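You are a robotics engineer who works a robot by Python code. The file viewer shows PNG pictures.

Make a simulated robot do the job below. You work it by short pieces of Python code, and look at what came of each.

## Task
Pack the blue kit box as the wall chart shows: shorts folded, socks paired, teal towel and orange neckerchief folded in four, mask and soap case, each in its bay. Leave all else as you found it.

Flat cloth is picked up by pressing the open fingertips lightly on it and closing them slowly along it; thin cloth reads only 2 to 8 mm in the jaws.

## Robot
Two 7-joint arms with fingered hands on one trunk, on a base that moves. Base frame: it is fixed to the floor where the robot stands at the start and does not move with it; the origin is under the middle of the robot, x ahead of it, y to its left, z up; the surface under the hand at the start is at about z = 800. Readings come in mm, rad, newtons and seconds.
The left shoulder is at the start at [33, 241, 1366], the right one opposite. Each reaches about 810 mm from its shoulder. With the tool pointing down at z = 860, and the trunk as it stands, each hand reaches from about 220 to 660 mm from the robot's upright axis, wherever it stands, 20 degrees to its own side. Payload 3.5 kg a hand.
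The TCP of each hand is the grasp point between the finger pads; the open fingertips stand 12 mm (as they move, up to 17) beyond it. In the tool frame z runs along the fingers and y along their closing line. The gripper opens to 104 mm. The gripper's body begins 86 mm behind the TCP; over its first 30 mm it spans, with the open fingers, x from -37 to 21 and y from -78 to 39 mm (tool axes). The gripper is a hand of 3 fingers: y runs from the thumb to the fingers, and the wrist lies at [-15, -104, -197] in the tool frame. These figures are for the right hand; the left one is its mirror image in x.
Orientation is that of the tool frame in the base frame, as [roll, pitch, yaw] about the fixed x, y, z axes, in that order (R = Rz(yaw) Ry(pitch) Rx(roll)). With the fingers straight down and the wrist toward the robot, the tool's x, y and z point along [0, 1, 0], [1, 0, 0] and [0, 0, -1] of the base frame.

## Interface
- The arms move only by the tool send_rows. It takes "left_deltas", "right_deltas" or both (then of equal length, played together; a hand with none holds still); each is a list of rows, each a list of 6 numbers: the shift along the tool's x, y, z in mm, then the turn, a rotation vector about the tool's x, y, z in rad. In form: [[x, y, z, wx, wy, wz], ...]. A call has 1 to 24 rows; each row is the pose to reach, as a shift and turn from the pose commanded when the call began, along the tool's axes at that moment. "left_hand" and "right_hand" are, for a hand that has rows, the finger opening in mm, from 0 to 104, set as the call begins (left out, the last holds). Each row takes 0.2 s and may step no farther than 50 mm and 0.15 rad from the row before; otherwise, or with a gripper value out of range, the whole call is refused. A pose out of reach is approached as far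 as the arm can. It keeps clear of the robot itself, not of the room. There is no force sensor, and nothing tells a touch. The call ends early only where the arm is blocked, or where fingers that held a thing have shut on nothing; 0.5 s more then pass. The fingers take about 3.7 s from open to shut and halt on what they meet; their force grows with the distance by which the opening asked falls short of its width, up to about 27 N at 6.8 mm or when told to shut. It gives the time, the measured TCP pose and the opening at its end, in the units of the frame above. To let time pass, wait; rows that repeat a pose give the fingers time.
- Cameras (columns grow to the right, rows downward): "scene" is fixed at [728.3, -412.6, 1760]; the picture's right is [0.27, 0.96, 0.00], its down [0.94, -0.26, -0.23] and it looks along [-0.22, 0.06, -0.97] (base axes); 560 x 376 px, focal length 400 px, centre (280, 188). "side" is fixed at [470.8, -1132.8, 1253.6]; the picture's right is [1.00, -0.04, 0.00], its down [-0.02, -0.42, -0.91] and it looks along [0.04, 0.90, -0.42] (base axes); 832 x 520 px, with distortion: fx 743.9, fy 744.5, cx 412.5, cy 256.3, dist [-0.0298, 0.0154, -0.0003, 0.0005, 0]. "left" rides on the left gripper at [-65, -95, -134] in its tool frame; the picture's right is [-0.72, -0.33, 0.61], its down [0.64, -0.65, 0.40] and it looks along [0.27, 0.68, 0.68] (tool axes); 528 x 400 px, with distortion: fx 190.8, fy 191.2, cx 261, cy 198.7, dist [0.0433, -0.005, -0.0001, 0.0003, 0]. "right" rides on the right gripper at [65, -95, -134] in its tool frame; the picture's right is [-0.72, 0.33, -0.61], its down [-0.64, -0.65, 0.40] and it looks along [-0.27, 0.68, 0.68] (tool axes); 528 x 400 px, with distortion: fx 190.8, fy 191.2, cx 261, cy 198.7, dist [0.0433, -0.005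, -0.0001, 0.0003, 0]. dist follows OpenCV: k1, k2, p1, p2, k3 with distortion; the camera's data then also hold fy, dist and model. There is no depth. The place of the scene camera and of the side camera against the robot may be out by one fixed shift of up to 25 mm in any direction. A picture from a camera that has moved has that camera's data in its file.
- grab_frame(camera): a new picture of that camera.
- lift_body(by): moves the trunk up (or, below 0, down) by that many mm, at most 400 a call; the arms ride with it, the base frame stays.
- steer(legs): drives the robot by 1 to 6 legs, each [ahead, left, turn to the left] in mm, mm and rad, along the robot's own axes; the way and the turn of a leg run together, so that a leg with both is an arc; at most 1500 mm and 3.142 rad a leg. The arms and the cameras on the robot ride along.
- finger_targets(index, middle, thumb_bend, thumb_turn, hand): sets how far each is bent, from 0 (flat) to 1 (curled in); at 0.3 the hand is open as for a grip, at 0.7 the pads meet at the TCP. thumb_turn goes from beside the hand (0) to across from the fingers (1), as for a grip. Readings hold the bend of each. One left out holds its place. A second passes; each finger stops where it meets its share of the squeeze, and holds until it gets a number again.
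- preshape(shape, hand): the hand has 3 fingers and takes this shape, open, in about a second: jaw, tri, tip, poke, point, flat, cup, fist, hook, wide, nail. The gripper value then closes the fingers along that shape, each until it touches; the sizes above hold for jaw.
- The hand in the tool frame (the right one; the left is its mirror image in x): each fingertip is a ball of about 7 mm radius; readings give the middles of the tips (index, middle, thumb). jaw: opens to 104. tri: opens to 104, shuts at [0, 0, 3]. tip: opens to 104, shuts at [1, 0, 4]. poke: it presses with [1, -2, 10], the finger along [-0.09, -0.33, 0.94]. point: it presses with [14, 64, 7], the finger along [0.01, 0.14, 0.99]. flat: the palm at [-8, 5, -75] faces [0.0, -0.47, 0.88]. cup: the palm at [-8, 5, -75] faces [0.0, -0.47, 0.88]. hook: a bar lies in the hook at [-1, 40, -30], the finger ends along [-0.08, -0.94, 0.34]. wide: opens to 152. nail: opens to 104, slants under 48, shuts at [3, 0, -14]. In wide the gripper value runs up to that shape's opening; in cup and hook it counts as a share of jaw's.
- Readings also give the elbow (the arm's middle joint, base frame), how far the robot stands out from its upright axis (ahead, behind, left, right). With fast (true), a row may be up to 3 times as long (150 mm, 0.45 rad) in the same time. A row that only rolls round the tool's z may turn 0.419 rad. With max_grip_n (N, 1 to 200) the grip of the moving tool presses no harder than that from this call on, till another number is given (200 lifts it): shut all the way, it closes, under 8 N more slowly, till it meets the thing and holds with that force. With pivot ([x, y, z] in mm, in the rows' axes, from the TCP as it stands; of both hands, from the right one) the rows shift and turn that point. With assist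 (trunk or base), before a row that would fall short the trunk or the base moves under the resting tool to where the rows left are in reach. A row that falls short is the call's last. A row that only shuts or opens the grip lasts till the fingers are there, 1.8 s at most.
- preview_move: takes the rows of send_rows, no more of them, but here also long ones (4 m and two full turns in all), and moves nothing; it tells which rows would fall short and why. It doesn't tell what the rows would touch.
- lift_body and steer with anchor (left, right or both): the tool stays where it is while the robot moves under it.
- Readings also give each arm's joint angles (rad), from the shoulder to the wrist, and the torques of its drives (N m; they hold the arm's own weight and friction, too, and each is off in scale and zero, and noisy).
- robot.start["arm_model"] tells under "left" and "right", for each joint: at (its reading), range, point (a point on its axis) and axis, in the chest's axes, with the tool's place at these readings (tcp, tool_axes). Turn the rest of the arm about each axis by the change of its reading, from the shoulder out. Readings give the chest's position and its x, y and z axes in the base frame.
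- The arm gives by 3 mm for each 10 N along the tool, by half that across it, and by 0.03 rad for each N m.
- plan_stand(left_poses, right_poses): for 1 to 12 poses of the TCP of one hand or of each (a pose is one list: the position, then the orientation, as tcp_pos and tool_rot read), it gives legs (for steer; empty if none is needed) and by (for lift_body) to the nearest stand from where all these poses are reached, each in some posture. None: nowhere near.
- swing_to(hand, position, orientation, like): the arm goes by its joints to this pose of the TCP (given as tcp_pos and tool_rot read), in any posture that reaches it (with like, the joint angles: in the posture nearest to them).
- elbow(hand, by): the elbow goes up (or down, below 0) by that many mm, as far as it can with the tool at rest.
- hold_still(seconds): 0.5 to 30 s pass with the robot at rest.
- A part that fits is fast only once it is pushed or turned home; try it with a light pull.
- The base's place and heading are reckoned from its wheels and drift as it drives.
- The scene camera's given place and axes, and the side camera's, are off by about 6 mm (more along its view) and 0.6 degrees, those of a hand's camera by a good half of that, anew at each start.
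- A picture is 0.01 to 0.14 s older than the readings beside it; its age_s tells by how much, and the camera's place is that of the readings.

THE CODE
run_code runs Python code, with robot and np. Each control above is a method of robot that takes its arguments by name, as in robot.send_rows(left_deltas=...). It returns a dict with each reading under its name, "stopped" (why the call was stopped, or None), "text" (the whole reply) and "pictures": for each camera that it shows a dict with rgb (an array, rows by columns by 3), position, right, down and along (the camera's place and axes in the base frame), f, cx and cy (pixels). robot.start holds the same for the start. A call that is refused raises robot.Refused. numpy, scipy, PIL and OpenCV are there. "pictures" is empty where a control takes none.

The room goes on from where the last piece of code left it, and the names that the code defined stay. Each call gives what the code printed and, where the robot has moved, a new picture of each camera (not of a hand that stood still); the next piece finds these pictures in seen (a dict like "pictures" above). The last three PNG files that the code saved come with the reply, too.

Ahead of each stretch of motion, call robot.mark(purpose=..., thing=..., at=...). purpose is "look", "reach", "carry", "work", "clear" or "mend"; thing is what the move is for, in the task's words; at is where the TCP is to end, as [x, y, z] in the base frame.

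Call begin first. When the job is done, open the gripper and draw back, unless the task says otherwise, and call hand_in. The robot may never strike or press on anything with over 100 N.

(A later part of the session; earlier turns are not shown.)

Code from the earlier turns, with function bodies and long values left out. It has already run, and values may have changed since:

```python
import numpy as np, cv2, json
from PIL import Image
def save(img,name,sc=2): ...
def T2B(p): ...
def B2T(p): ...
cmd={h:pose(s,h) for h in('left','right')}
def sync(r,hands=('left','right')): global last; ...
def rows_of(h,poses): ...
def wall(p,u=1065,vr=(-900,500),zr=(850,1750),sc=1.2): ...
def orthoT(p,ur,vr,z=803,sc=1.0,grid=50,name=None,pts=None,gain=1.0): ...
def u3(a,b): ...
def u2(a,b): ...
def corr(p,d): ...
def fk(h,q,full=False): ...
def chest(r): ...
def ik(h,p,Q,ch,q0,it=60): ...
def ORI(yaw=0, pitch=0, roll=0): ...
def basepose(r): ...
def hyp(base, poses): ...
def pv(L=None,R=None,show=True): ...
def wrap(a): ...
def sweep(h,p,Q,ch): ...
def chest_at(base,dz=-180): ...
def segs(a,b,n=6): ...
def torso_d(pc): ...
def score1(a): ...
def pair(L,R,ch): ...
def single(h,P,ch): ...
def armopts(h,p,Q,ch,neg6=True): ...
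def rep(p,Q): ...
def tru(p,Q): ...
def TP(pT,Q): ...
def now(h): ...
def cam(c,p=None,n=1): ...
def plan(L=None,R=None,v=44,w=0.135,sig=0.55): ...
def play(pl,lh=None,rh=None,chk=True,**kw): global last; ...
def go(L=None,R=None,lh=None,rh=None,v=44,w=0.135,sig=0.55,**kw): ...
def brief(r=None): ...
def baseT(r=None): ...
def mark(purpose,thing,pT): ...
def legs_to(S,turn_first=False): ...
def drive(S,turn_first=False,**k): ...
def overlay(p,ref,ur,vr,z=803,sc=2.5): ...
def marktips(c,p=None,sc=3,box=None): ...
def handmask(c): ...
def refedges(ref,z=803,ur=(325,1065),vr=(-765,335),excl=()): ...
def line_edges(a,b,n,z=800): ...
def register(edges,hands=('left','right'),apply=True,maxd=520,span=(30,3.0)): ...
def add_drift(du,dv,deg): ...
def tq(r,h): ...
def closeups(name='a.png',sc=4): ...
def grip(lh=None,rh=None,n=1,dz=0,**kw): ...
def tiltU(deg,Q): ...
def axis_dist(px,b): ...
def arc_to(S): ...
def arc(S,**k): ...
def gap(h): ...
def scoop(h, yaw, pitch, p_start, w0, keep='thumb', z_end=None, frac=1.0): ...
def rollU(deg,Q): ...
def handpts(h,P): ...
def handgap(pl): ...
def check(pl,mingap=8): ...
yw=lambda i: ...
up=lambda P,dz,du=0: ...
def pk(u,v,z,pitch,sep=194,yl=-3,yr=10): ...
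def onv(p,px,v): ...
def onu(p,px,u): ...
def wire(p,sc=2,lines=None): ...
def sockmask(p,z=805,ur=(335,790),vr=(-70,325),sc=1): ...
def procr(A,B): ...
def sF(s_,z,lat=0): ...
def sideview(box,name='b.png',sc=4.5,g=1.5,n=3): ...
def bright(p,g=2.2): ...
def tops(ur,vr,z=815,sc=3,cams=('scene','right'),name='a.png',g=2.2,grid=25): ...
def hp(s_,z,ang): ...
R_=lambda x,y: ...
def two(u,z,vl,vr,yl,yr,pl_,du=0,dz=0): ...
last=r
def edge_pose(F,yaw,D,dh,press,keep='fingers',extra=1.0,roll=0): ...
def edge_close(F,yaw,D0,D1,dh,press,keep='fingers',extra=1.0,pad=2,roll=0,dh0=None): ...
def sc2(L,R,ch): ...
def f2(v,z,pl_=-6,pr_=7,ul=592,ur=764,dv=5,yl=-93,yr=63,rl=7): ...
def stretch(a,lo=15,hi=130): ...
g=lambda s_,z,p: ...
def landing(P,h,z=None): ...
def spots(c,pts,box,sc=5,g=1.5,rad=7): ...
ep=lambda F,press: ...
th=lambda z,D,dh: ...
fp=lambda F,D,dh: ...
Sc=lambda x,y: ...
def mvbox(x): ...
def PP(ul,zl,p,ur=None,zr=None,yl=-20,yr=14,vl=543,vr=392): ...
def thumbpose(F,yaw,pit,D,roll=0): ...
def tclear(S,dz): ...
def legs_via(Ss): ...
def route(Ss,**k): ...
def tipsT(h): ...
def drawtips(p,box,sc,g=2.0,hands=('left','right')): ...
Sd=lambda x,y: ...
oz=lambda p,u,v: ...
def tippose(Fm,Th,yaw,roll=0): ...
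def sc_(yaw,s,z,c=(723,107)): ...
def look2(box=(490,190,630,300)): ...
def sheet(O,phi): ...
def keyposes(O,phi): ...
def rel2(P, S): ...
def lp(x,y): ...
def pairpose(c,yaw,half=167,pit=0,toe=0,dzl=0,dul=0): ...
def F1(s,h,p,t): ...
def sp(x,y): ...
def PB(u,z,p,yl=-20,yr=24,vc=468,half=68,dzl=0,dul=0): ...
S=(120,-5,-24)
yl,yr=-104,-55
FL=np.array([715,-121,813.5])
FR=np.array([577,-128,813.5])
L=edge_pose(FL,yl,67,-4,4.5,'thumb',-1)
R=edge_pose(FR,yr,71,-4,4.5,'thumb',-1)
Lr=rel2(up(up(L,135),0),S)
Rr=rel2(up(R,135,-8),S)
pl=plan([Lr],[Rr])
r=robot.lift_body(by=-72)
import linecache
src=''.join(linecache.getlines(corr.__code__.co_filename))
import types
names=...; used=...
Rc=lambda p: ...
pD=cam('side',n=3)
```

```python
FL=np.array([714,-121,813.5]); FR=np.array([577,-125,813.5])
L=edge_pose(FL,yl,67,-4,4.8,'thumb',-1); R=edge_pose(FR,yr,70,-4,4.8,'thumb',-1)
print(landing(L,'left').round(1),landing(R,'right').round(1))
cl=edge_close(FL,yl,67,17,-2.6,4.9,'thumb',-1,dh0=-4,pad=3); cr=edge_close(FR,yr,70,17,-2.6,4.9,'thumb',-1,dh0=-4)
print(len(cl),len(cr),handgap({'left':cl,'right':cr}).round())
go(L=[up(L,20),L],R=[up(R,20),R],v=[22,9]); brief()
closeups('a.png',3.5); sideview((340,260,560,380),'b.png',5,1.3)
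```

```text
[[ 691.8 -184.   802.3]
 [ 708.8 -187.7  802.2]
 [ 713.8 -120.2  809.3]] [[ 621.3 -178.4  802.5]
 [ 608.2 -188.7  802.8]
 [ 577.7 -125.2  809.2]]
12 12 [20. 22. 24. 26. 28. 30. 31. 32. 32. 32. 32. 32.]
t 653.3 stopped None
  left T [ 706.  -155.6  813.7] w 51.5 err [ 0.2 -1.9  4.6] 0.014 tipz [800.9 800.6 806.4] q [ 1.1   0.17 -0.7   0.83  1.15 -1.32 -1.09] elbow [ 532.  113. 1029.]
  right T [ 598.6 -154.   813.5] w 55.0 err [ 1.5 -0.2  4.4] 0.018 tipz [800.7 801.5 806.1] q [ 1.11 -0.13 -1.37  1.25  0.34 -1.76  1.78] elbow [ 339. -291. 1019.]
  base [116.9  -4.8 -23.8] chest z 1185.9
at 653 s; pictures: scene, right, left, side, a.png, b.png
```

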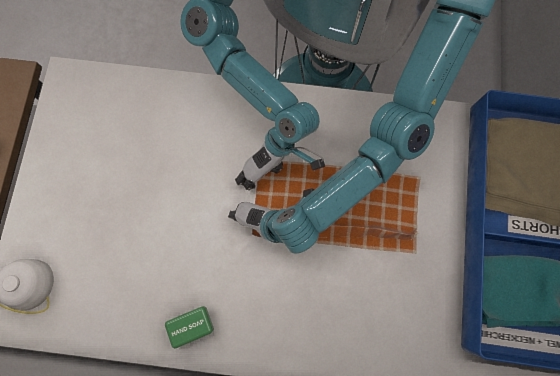

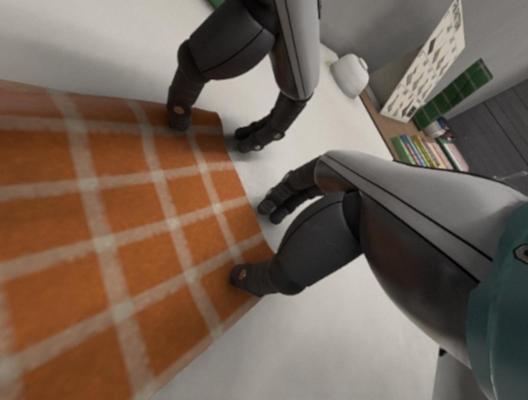

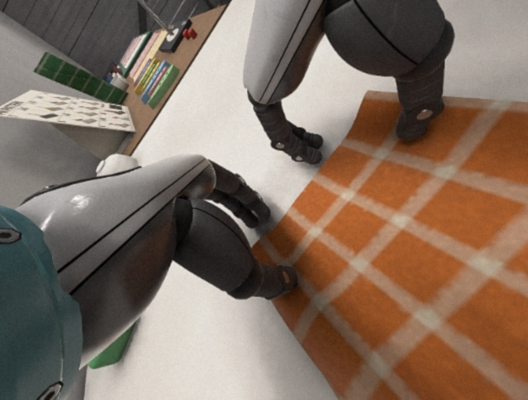

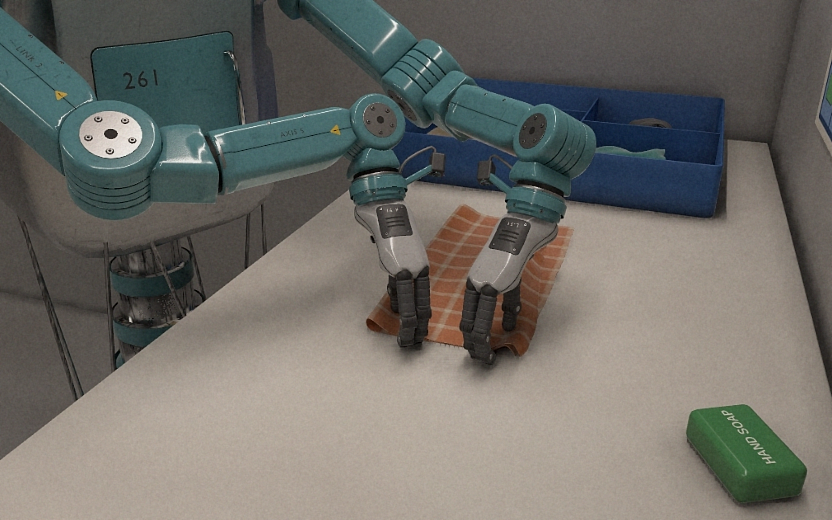

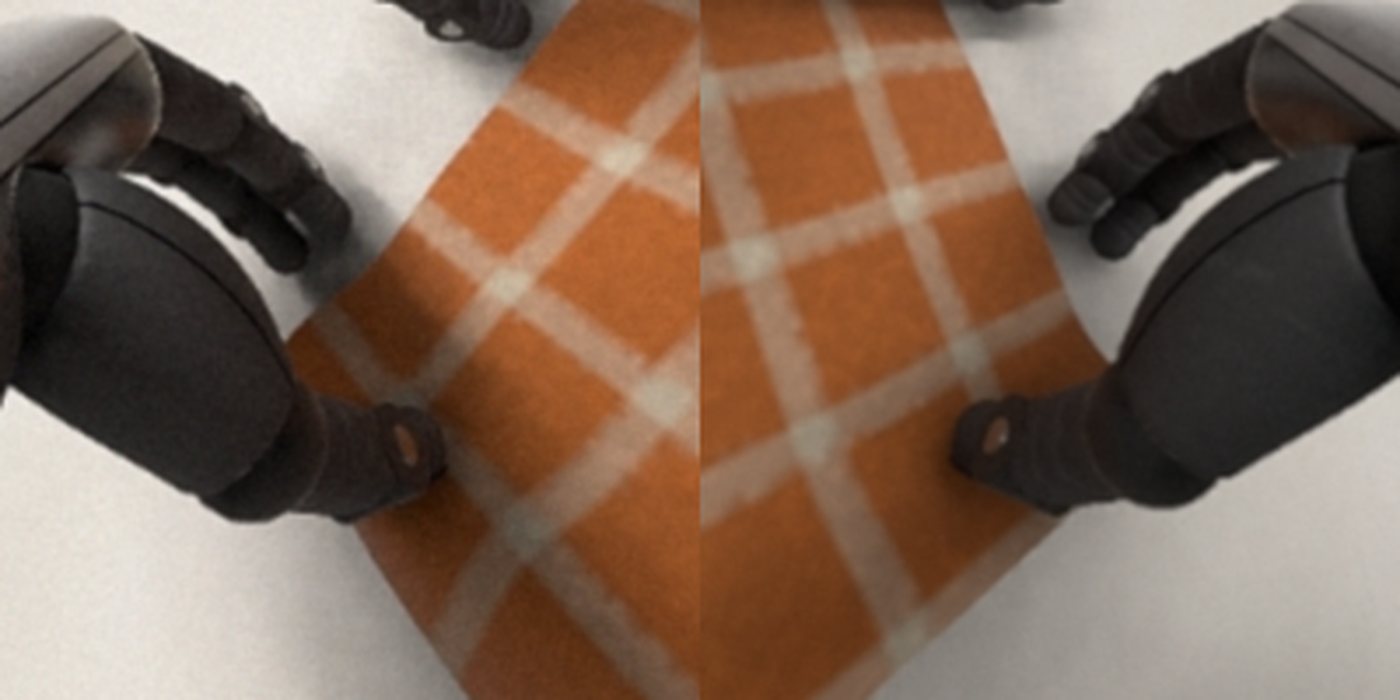

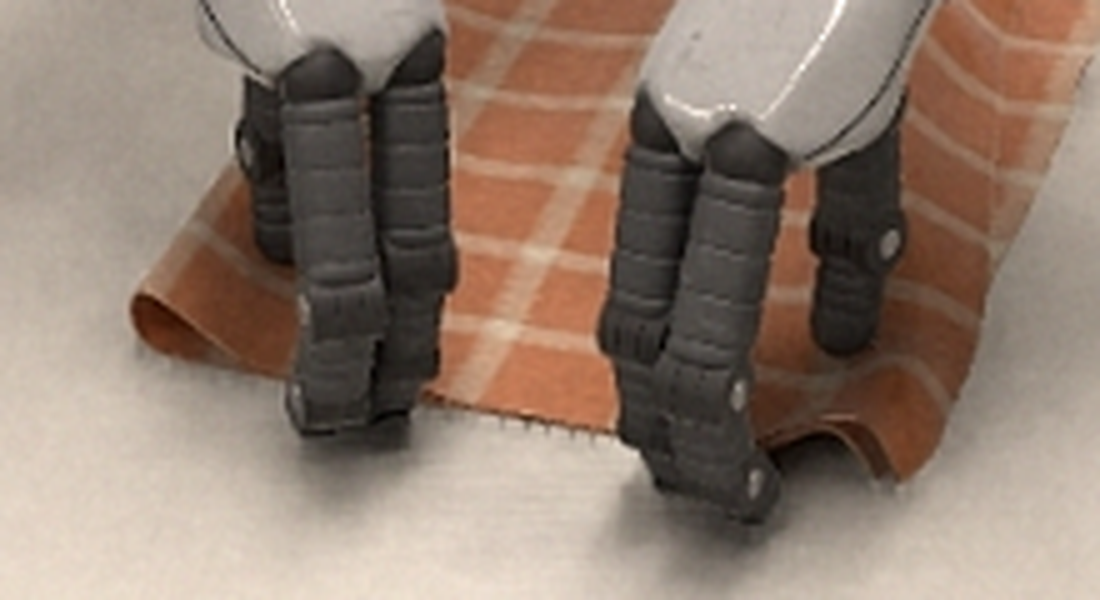

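```python
mark('work','orange neckerchief',[645,-128,850])
cl=edge_close(FL,yl,67,17,-2.2,5.8,'thumb',-1,dh0=-2.6,pad=3); cr=edge_close(FR,yr,70,17,-2.2,5.8,'thumb',-1,dh0=-2.6)
play({'left':cl,'right':cr},0,0); brief(); print(gap('left'),gap('right'))
pl_,_=now('left'); pr_,_=now('right')
go(L=[up(cmd['left'],14),TP(pl_+[0,3,42],ORI(yl,0))],R=[up(cmd['right'],14),TP(pr_+[0,3,42],ORI(yr,0))],v=[10,16]); print(gap('left'),gap('right'))
closeups('a.png',3.5); sideview((340,230,560,380),'b.png',5,1.3)
```

```text
t 656.2 stopped None
  left T [ 711.8 -132.2  812.5] w 0.0 err [-0.1 -2.7  3.1] 0.008 tipz [800.4 802.1 803.3] q [ 1.11  0.21 -0.72  0.87  1.12 -1.36 -1.06] elbow [ 535.  123. 1030.]
  right T [ 586.  -135.   816.2] w 13.4 err [ 4.  -2.7  6.8] 0.039 tipz [800.1 803.9 809.2] q [ 1.23 -0.13 -1.52  1.29  0.58 -1.73  1.94] elbow [ 354. -297. 1046.]
  base [117.   -4.8 -23.8] chest z 1186.1
[-0.4  1.8 13.   9.6] [27.7  2.8 41.4 -3.2]
[-3.6 -1.6  8.7  6.5] [  2.7  24.8   9.1 -35.6]
at 659 s; pictures: scene, right, left, side, a.png, b.png
```

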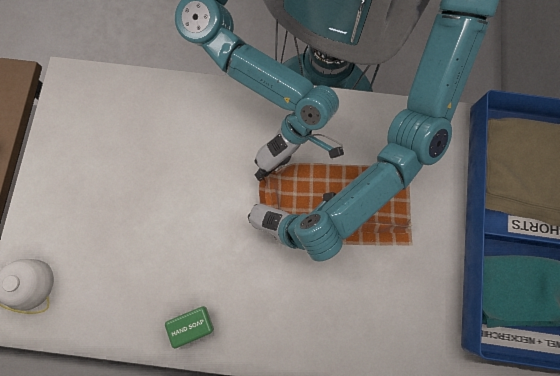

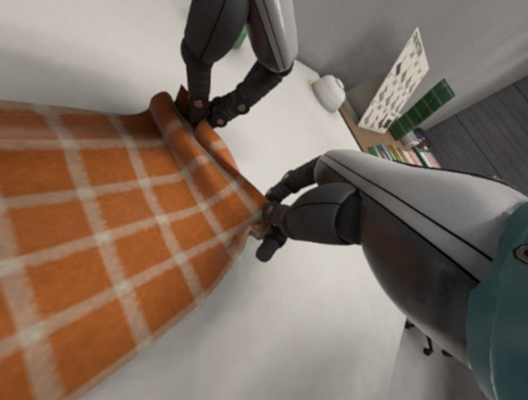

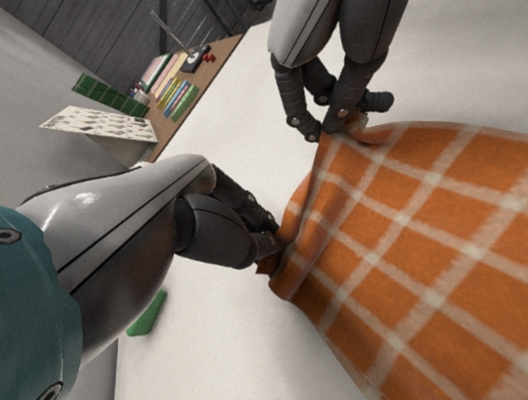

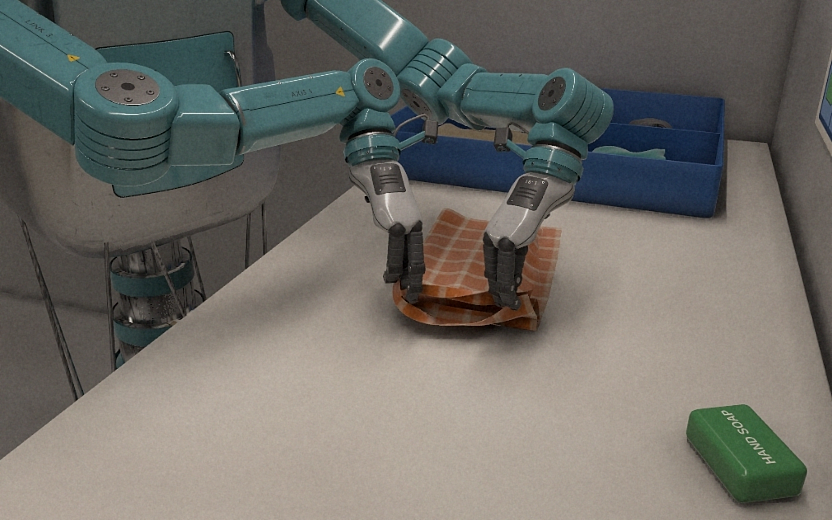

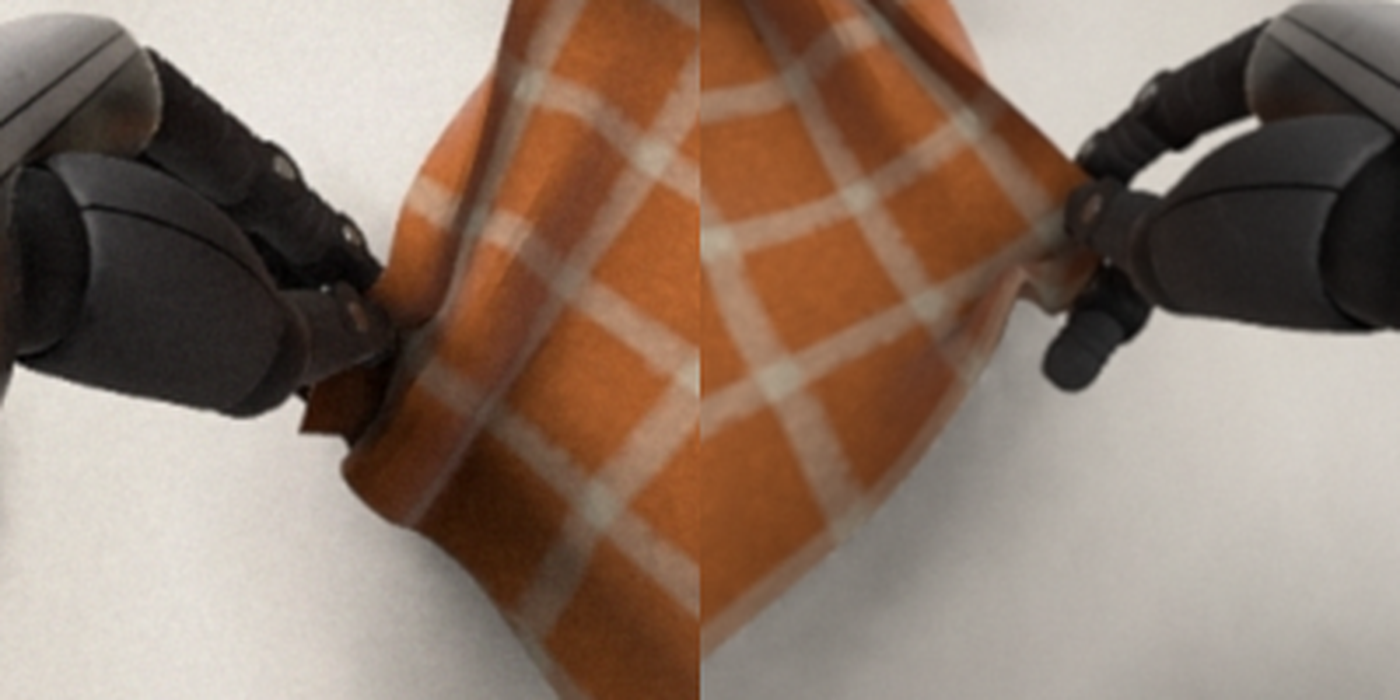

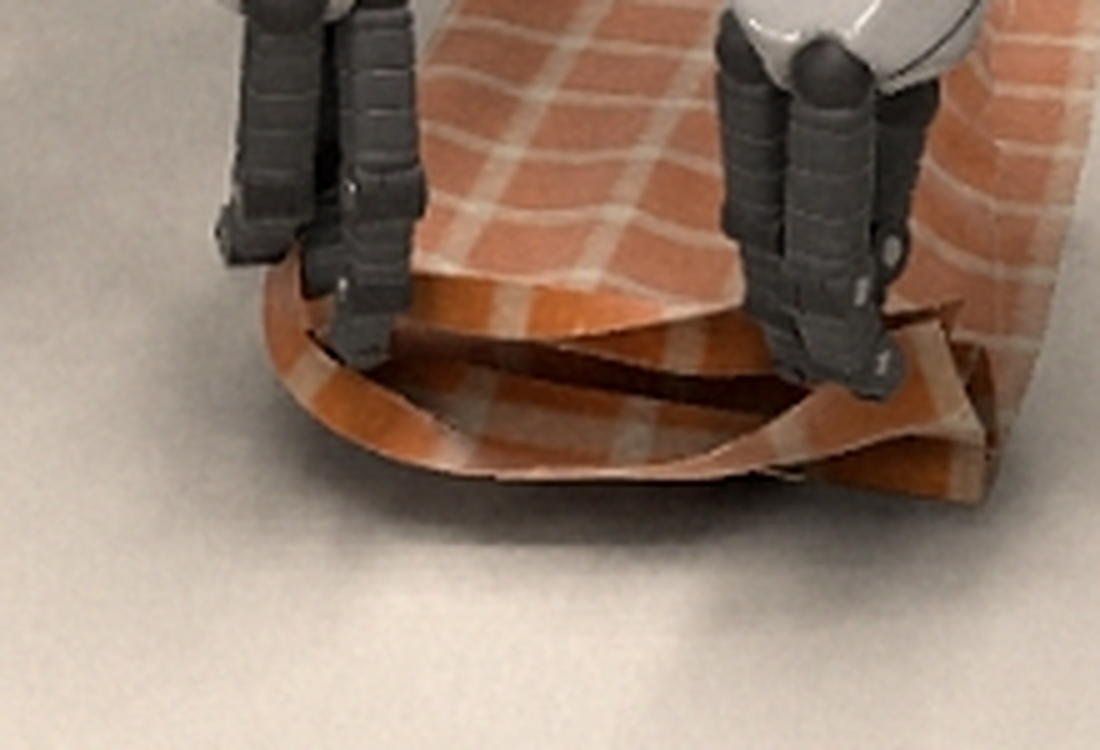

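```python
brief(); print(last['left_fingertips'],last['right_fingertips']); print([ (k,last[k]) for k in last if 'bend' in k or 'finger' in k])
print(tipsT('left').round(1),tipsT('right').round(1))
pL=cam('left',n=5); pR=cam('right',n=5)
save(np.hstack([np.clip(pL['rgb'][70:320,230:430]*1.5,0,255).astype(np.uint8),np.clip(pR['rgb'][50:300,120:320]*1.5,0,255).astype(np.uint8)]),'a.png',4)
sideview((380,270,560,345),'b.png',8,1.6,6)
```

```text
t 658.3 stopped None
  left T [ 712.  -126.6  849.9] w 0.0 err [ 0.1  0.  -1.5] 0.007 tipz [839.  839.2 839.8] q [ 1.07  0.28 -0.63  1.01  1.22 -1.41 -1.05] elbow [ 538.  149. 1025.]
  right T [ 583.1 -129.7  850.4] w 1.3 err [ 1.  -0.4 -1. ] 0.002 tipz [838.9 845.6 852.8] q [ 1.27 -0.16 -1.54  1.36  0.54 -1.86  1.97] elbow [ 361. -290. 1059.]
  base [117.   -4.8 -23.8] chest z 1186.0
[[-6.7, 3.3, 3.9], [9.5, 1.1, 3.7], [-1.0, -5.4, 3.1]] [[5.8, 33.9, 4.5], [-9.9, -10.8, -2.2], [3.7, 24.8, -9.4]]
[('left_bend', [0.71, 0.71, 0.7, 1.0]), ('left_fingertips', [[-6.7, 3.3, 3.9], [9.5, 1.1, 3.7], [-1.0, -5.4, 3.1]]), ('right_bend', [0.5, 0.75, 0.7, 1.0]), ('right_fingertips', [[5.8, 33.9, 4.5], [-9.9, -10.8, -2.2], [3.7, 24.8, -9.4]])]
[[ 704.7 -128.2  846. ]
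 [ 720.9 -129.9  846.2]
 [ 712.3 -121.1  846.8]] [[ 607.3 -154.1  845.9]
 [ 568.8 -126.5  852.6]
 [ 600.3 -147.9  859.8]]
at 659 s; pictures: a.png, b.png
```

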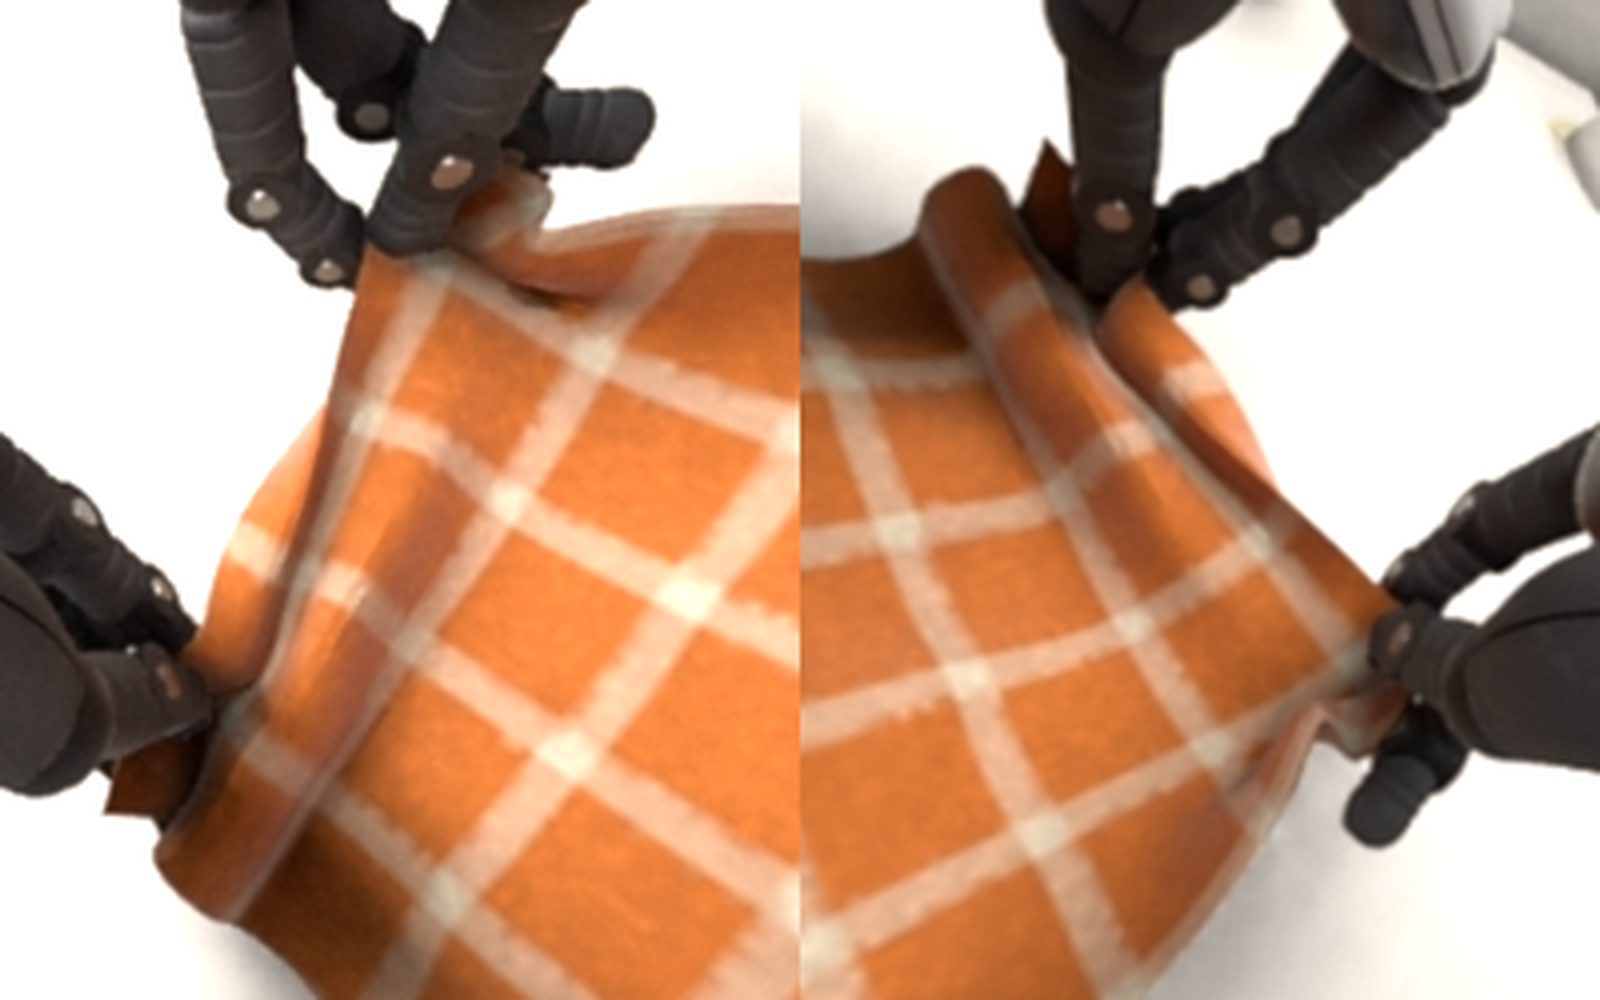

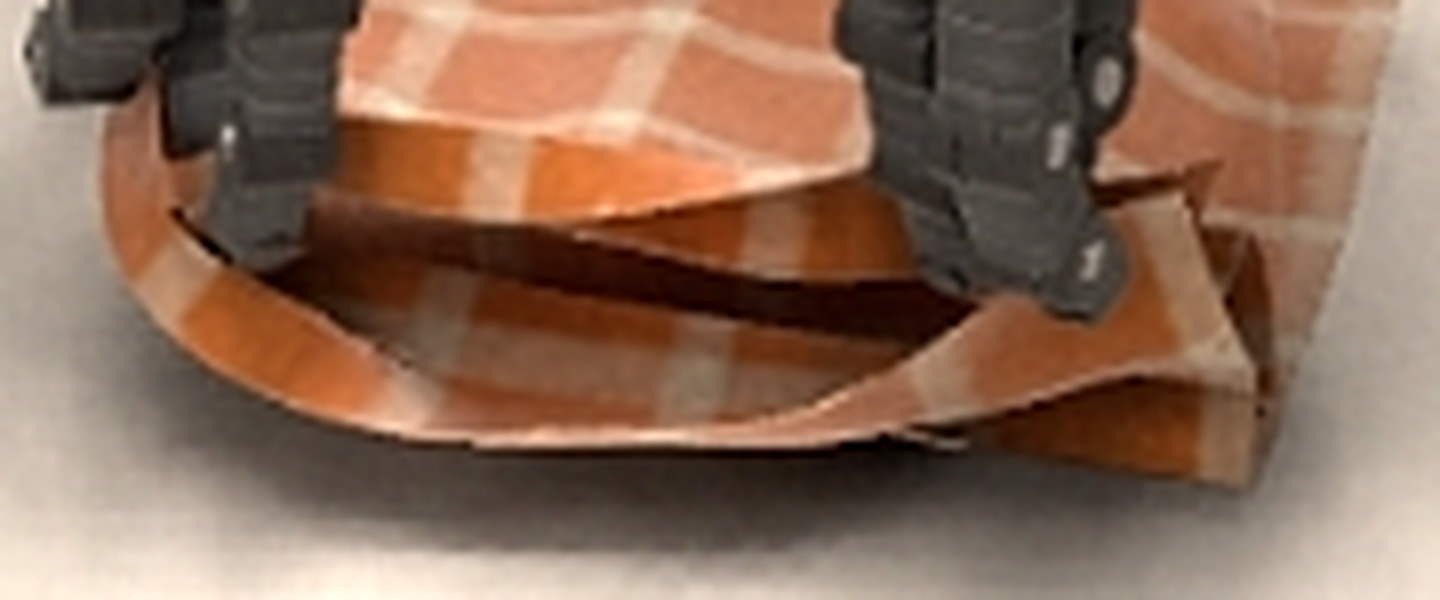

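```python
pS=cam('scene',n=4); pD=cam('side',n=4)
Image.fromarray(np.array(orthoT(pS,(520,770),(20,260),805,3.5,20,gain=1.3))).save('a.png')
sideview((420,190,600,280),'b.png',7,1.4,5)
gR=np.array([4.7,29.3,-2.5])  # right pinch point in the tool frame
def RP(g,Q): return TP(np.array(g,float)-B2T(Q.apply(gR)),Q)
print(B2T(tru(*cmd['right'])[0]+cmd['right'][1].apply(gR)))
for bv in(170,205,240,280):
  for yl_,yr_ in((-104,-55),(-95,-40),(-85,-30)):
    ch=chest_at((117,bv,-24),-182)
    print(bv,yl_,yr_,[sc2(TP([715,v,z],ORI(yl_,p)),RP([590,v+8,z],ORI(yr_,p)),ch)[:4] for v,z,p in((115,940,0),(185,828,0),(185,828,10))],tclear((117,bv,-24),-182))
```

```text
[ 602.85535501 -150.43192947  853.92061364]
170 -104 -55 [(False, True), (False, True), (False, True)] (93, 153)
170 -95 -40 [(9, 153, 9, 65), (False, True), (False, True)] (93, 153)
170 -85 -30 [(25, 156, 25, 48), (False, True), (False, True)] (93, 153)
205 -104 -55 [(8, 141, 8, 63), (False, True), (False, True)] (93, 129)
205 -95 -40 [(32, 145, 32, 65), (False, True), (False, True)] (93, 129)
205 -85 -30 [(48, 149, 48, 48), (False, True), (False, True)] (93, 129)
240 -104 -55 [(29, 132, 29, 63), (False, True), (False, True)] (93, 107)
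240 -95 -40 [(52, 137, 52, 65), (9, 135, 9, 65), (False, True)] (93, 107)
240 -85 -30 [(48, 140, 68, 48), (27, 135, 27, 48), (25, 114, 25, 62)] (93, 107)
280 -104 -55 [(51, 119, 51, 63), (9, 133, 9, 63), (False, True)] (93, 87)
280 -95 -40 [(65, 125, 72, 65), (35, 135, 35, 65), (30, 114, 30, 79)] (93, 87)
280 -85 -30 [(48, 129, 82, 48), (48, 135, 52, 48), (50, 114, 50, 62)] (93, 87)
at 659 s; pictures: a.png, b.png
```

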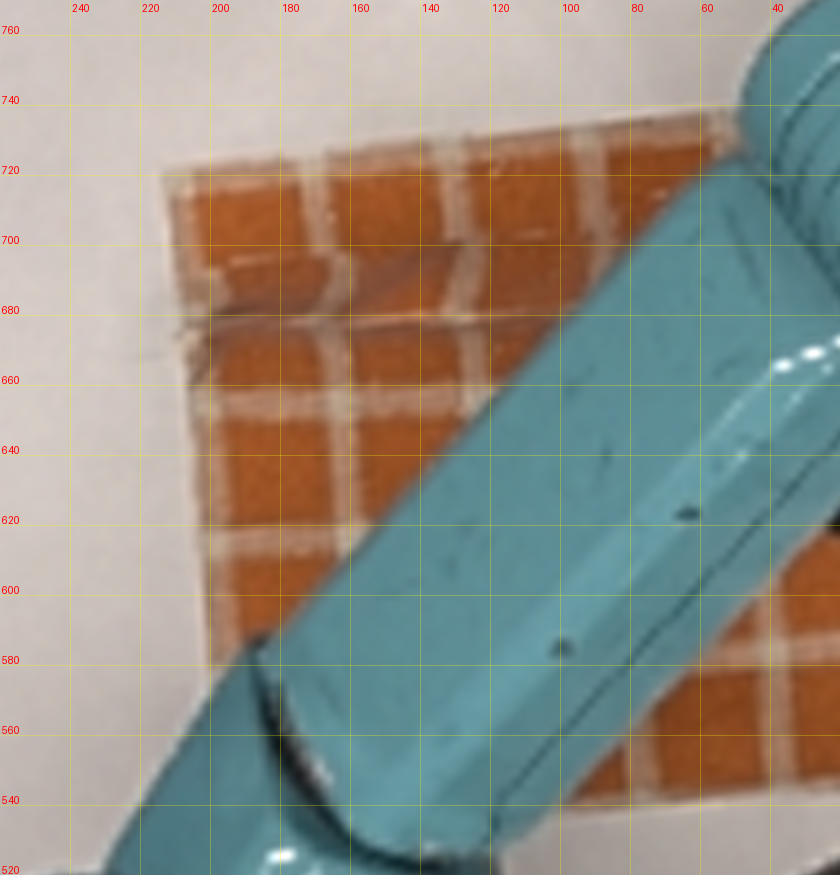

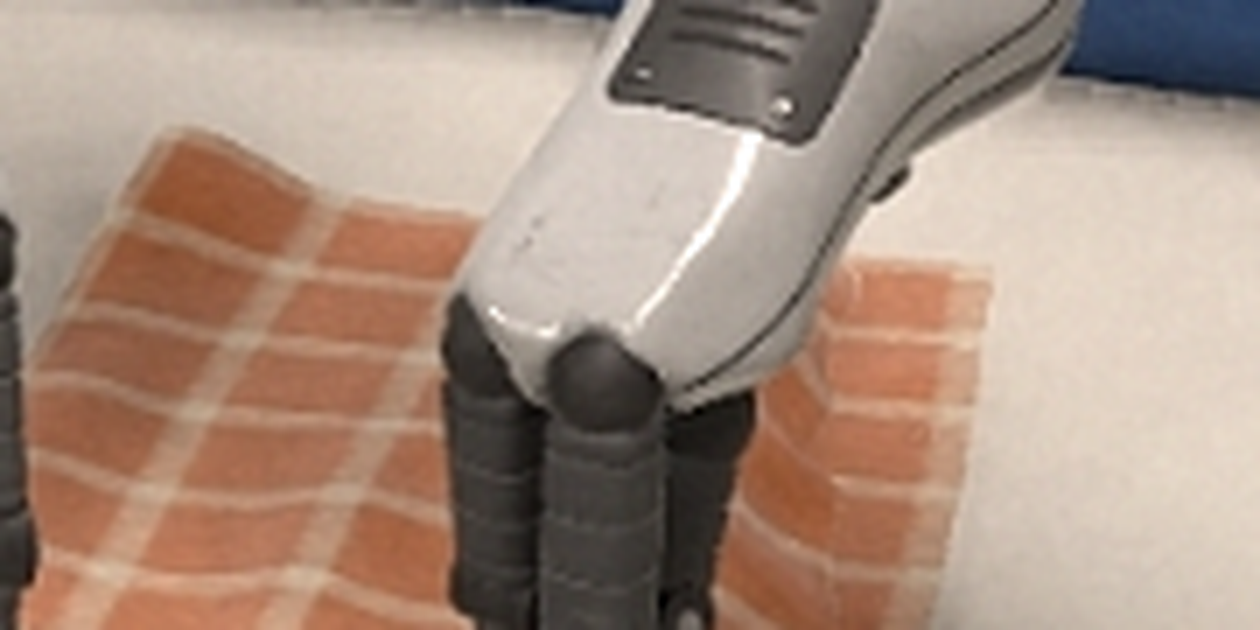

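```python
def F2(v,z,yl_=-90,yr_=-40,p=0,uL=None,sp=124):
    uL=719-0.1*(v-0) if uL is None else uL
    return TP([uL,v,z],ORI(yl_,p)),RP([uL-sp,v-8,z+2],ORI(yr_,p))
ch=chest_at(baseT(),-182)
for yl_,yr_ in((-100,-50),(-90,-40),(-80,-30)):
    for z in(828,900,975):
        print(yl_,yr_,z,[(v,)+tuple(sc2(*F2(v,z,yl_,yr_,0,712),ch)[1:3]) for v in(-340,-300,-260,-220,-140,-80,-50,-20)])
```

```text
-100 -50 828 [(-340, False), (-300, False), (-260, False), (-220, 7, 84), (-140, 120, 52), (-80, 135, 17), (-50, True), (-20, True)]
-100 -50 900 [(-340, False), (-300, False), (-260, False), (-220, 53, 84), (-140, 129, 51), (-80, 145, 18), (-50, True), (-20, True)]
-100 -50 975 [(-340, False), (-300, False), (-260, 4, 94), (-220, 72, 81), (-140, 131, 51), (-80, 147, 18), (-50, True), (-20, True)]
-90 -40 828 [(-340, False), (-300, False), (-260, False), (-220, 57, 93), (-140, 129, 68), (-80, 135, 34), (-50, 135, 15), (-20, True)]
-90 -40 900 [(-340, False), (-300, False), (-260, 35, 105), (-220, 104, 94), (-140, 134, 67), (-80, 149, 34), (-50, 155, 15), (-20, True)]
-90 -40 975 [(-340, False), (-300, False), (-260, 54, 104), (-220, 110, 91), (-140, 136, 67), (-80, 150, 33), (-50, 157, 14), (-20, True)]
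-80 -30 828 [(-340, False), (-300, False), (-260, 34, 115), (-220, 102, 103), (-140, 132, 78), (-80, 135, 50), (-50, 135, 32), (-20, 135, 12)]
-80 -30 900 [(-340, False), (-300, 4, 126), (-260, 80, 115), (-220, 112, 103), (-140, 137, 79), (-80, 152, 49), (-50, 158, 31), (-20, 163, 11)]
-80 -30 975 [(-340, False), (-300, 23, 118), (-260, 98, 113), (-220, 114, 103), (-140, 139, 78), (-80, 153, 49), (-50, 159, 30), (-20, 164, 10)]
at 659 s; pictures: none, as the robot has not moved
```

```python
def F2(v,z,yl_=-95,yr_=-55,p=0,sp=124,du=0):
    uL=719-0.1*v+du
    return TP([uL,v,z],ORI(yl_,p)),RP([uL-sp,v-8,z+2],ORI(yr_,p))
res=[]
for hd in(-24,-18,-12,-6):
  for bu in(105,125):
    for bv in(180,220,260,300):
        ch=chest_at((bu,bv,hd),-182)
        s=[sc2(*F2(*a),ch) for a in((70,955),(191,826))]+[sc2(edge_pose([716,60,818],-98,67,-8,4.8,'thumb',-1),edge_pose([576,46,818],-52,67,-8,4.8,'thumb',-1),ch)]
        m=[min(x[1:3]) if len(x)>2 else -99 for x in s]
        res.append((min(m),(bu,bv,hd),m,tclear((bu,bv,hd),-182)))
res.sort(key=lambda x:-x[0])
for x_ in res[:8]: print(x_)
print([(v,z,sc2(*F2(v,z),chest_at(baseT(),-182))) for v,z in((-110,900),(-90,940),(-70,955))])
```

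```text
(-99, (105, 180, -24), [28, -99, 52], (103, 154))
(-99, (105, 220, -24), [51, -99, -7], (103, 128))
(-99, (105, 260, -24), [69, -99, -99], (103, 107))
(-99, (105, 300, -24), [49, 30, -99], (103, 90))
(-99, (125, 180, -24), [32, -99, 69], (86, 140))
(-99, (125, 220, -24), [53, -99, 41], (86, 113))
(-99, (125, 260, -24), [72, 11, -99], (86, 90))
(-99, (125, 300, -24), [83, 34, -99], (86, 72))
[(-110, 900, (24, 136, 24, 44)), (-90, 940, (12, 143, 12, 44)), (-70, 955, (False, True))]
at 659 s; pictures: none, as the robot has not moved
```

```python
def F3(uL,v,z,dv,yl_=-98,yr_=-55,p=0,sp=121):
    return TP([uL,v,z],ORI(yl_,p)),RP([uL-sp,v+dv,z+4],ORI(yr_,p))
mark('work','orange neckerchief',[650,140,826])
Ps=[F3(718,-150,885,-22,-101,-55,sp=116),F3(724,-182,938,-18)]
go([p[0] for p in Ps],[p[1] for p in Ps],v=16); brief(); print(gap('left'),gap('right'))
pS=cam('scene',n=4)
Image.fromarray(np.array(orthoT(pS,(520,790),(-120,200),805,3,20,gain=1.3))).save('a.png')
sideview((340,150,620,380),'b.png',4,1.4,4)
```

```text
t 661.1 stopped None
  left T [ 723.  -183.3  936.9] w 0.0 err [-1.  -1.3 -1.1] 0.01 tipz [926.1 926.1 926.1] q [ 1.28  0.16 -0.64  0.91  1.17 -1.45 -0.86] elbow [ 552.  102. 1077.]
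  right T [ 584.2 -178.8  938.7] w 1.3 err [ 1.9 -0.1 -0.8] 0.004 tipz [927.4 933.9 940.2] q [ 1.63 -0.01 -1.64  1.56  0.92 -1.83  2.06] elbow [ 374. -346. 1156.]
  base [117.   -4.8 -23.8] chest z 1186.4
[-4.2 -1.   8.5  6.3] [  2.4  24.3   9.9 -34.8]
at 662 s; pictures: scene, right, left, side, a.png, b.png
```

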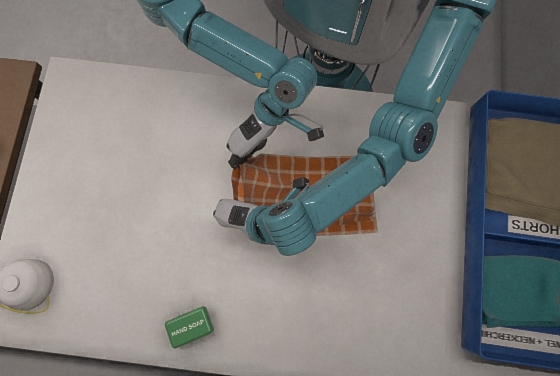

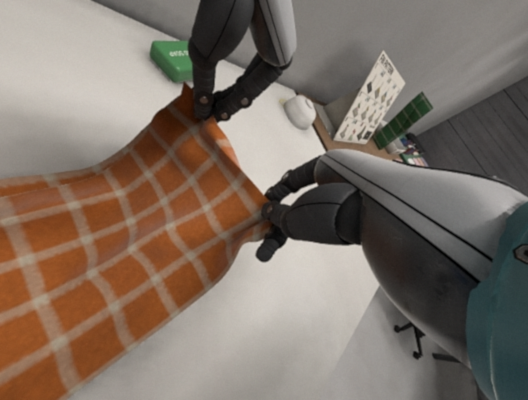

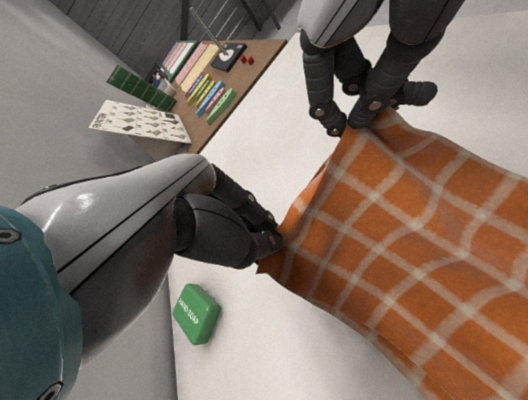

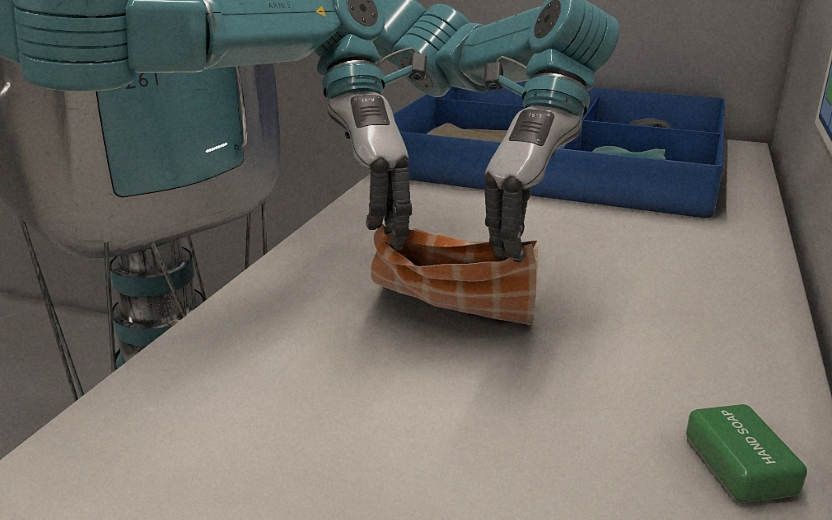

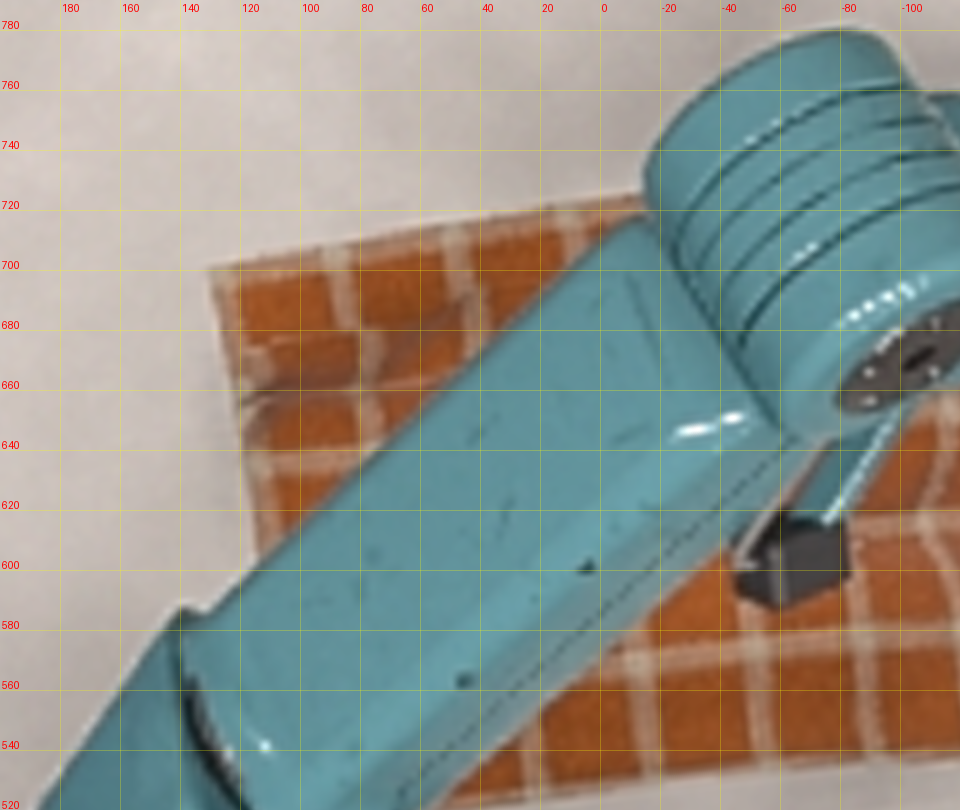

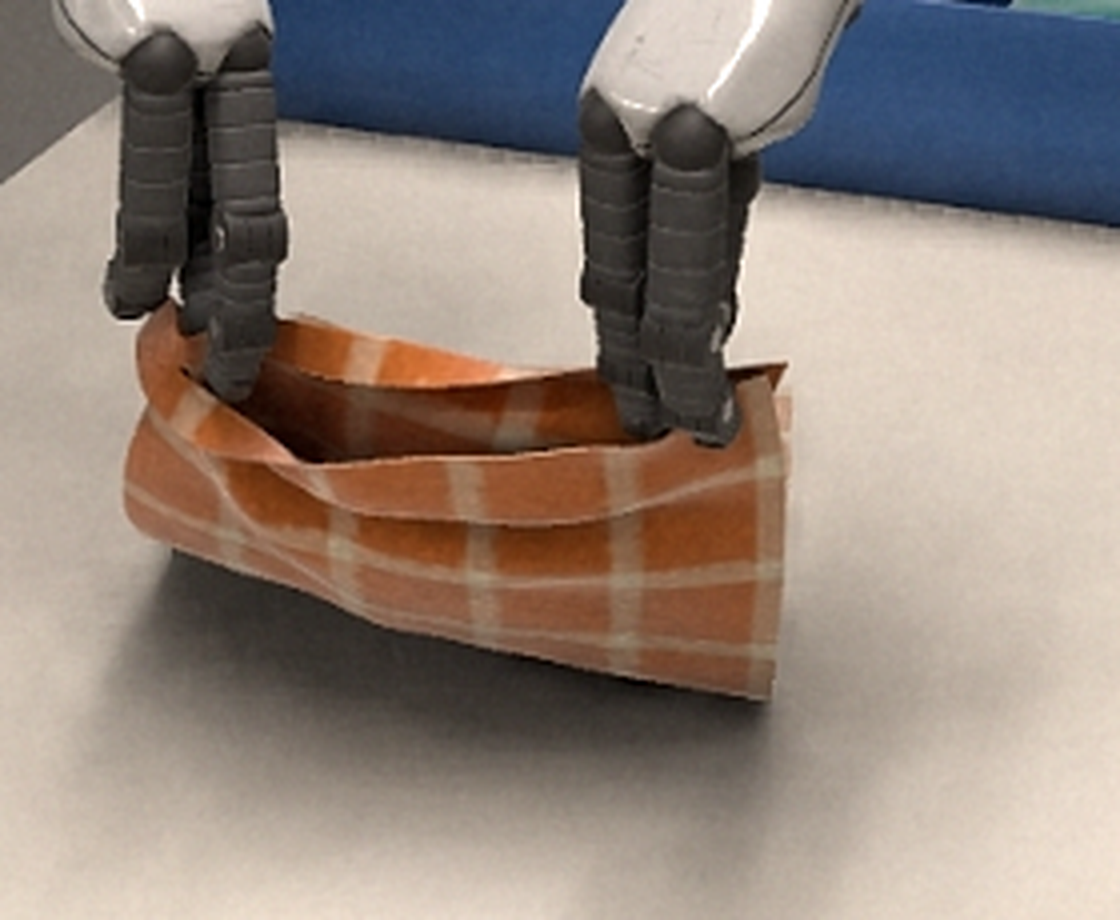

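```python
b=baseT(); S=(b[0]-32,b[1]+214,b[2])
def F4(s,h,yl_=-94,yr_=-52,p=0,dL=(0,0),dR=(0,0)):
    a_=np.array([0.16,-0.987,0]); return TP(np.array([707.7+dL[0],-67.3+dL[1],814+h])-a_*s,ORI(yl_,p)),RP(np.array([585.3+dR[0],-87.2+dR[1],818+h])-a_*s*184/176,ORI(yr_,p))
print([sc2(*F4(s,h),chest_at(S,-182)) for s,h in((100,135),(176,14))],tclear(S,-182))
arc(S); brief(); print(gap('left'),gap('right'))
pS=cam('scene',n=4); pD=cam('side',n=4)
Image.fromarray(np.array(orthoT(pS,(490,790),(-140,200),805,3,20,gain=1.3))).save('a.png')
save(drawtips(pD,(340,130,620,360),4,1.4),'b.png',1)
```

```text
[(46, 118, 70, 46), (34, 135, 34, 47)] (120, 150)
t 663.8 stopped None
  left T [691.4  27.  937.1] w 0.0 err [0. 0. 0.] 0.0 tipz [926.2 926.3 926.3] q [ 1.28  0.16 -0.64  0.91  1.17 -1.45 -0.86] elbow [ 522.  312. 1077.]
  right T [552.6  32.2 938.8] w 1.3 err [0. 0. 0.] 0.0 tipz [927.5 934.  940.3] q [ 1.63 -0.01 -1.64  1.56  0.92 -1.83  2.06] elbow [ 343. -135. 1156.]
  base [ 89.6 209.  -23.9] chest z 1186.4
[-4.2 -1.   8.5  6.3] [  2.4  24.3   9.9 -34.8]
at 664 s; pictures: scene, right, left, side, a.png, b.png
```

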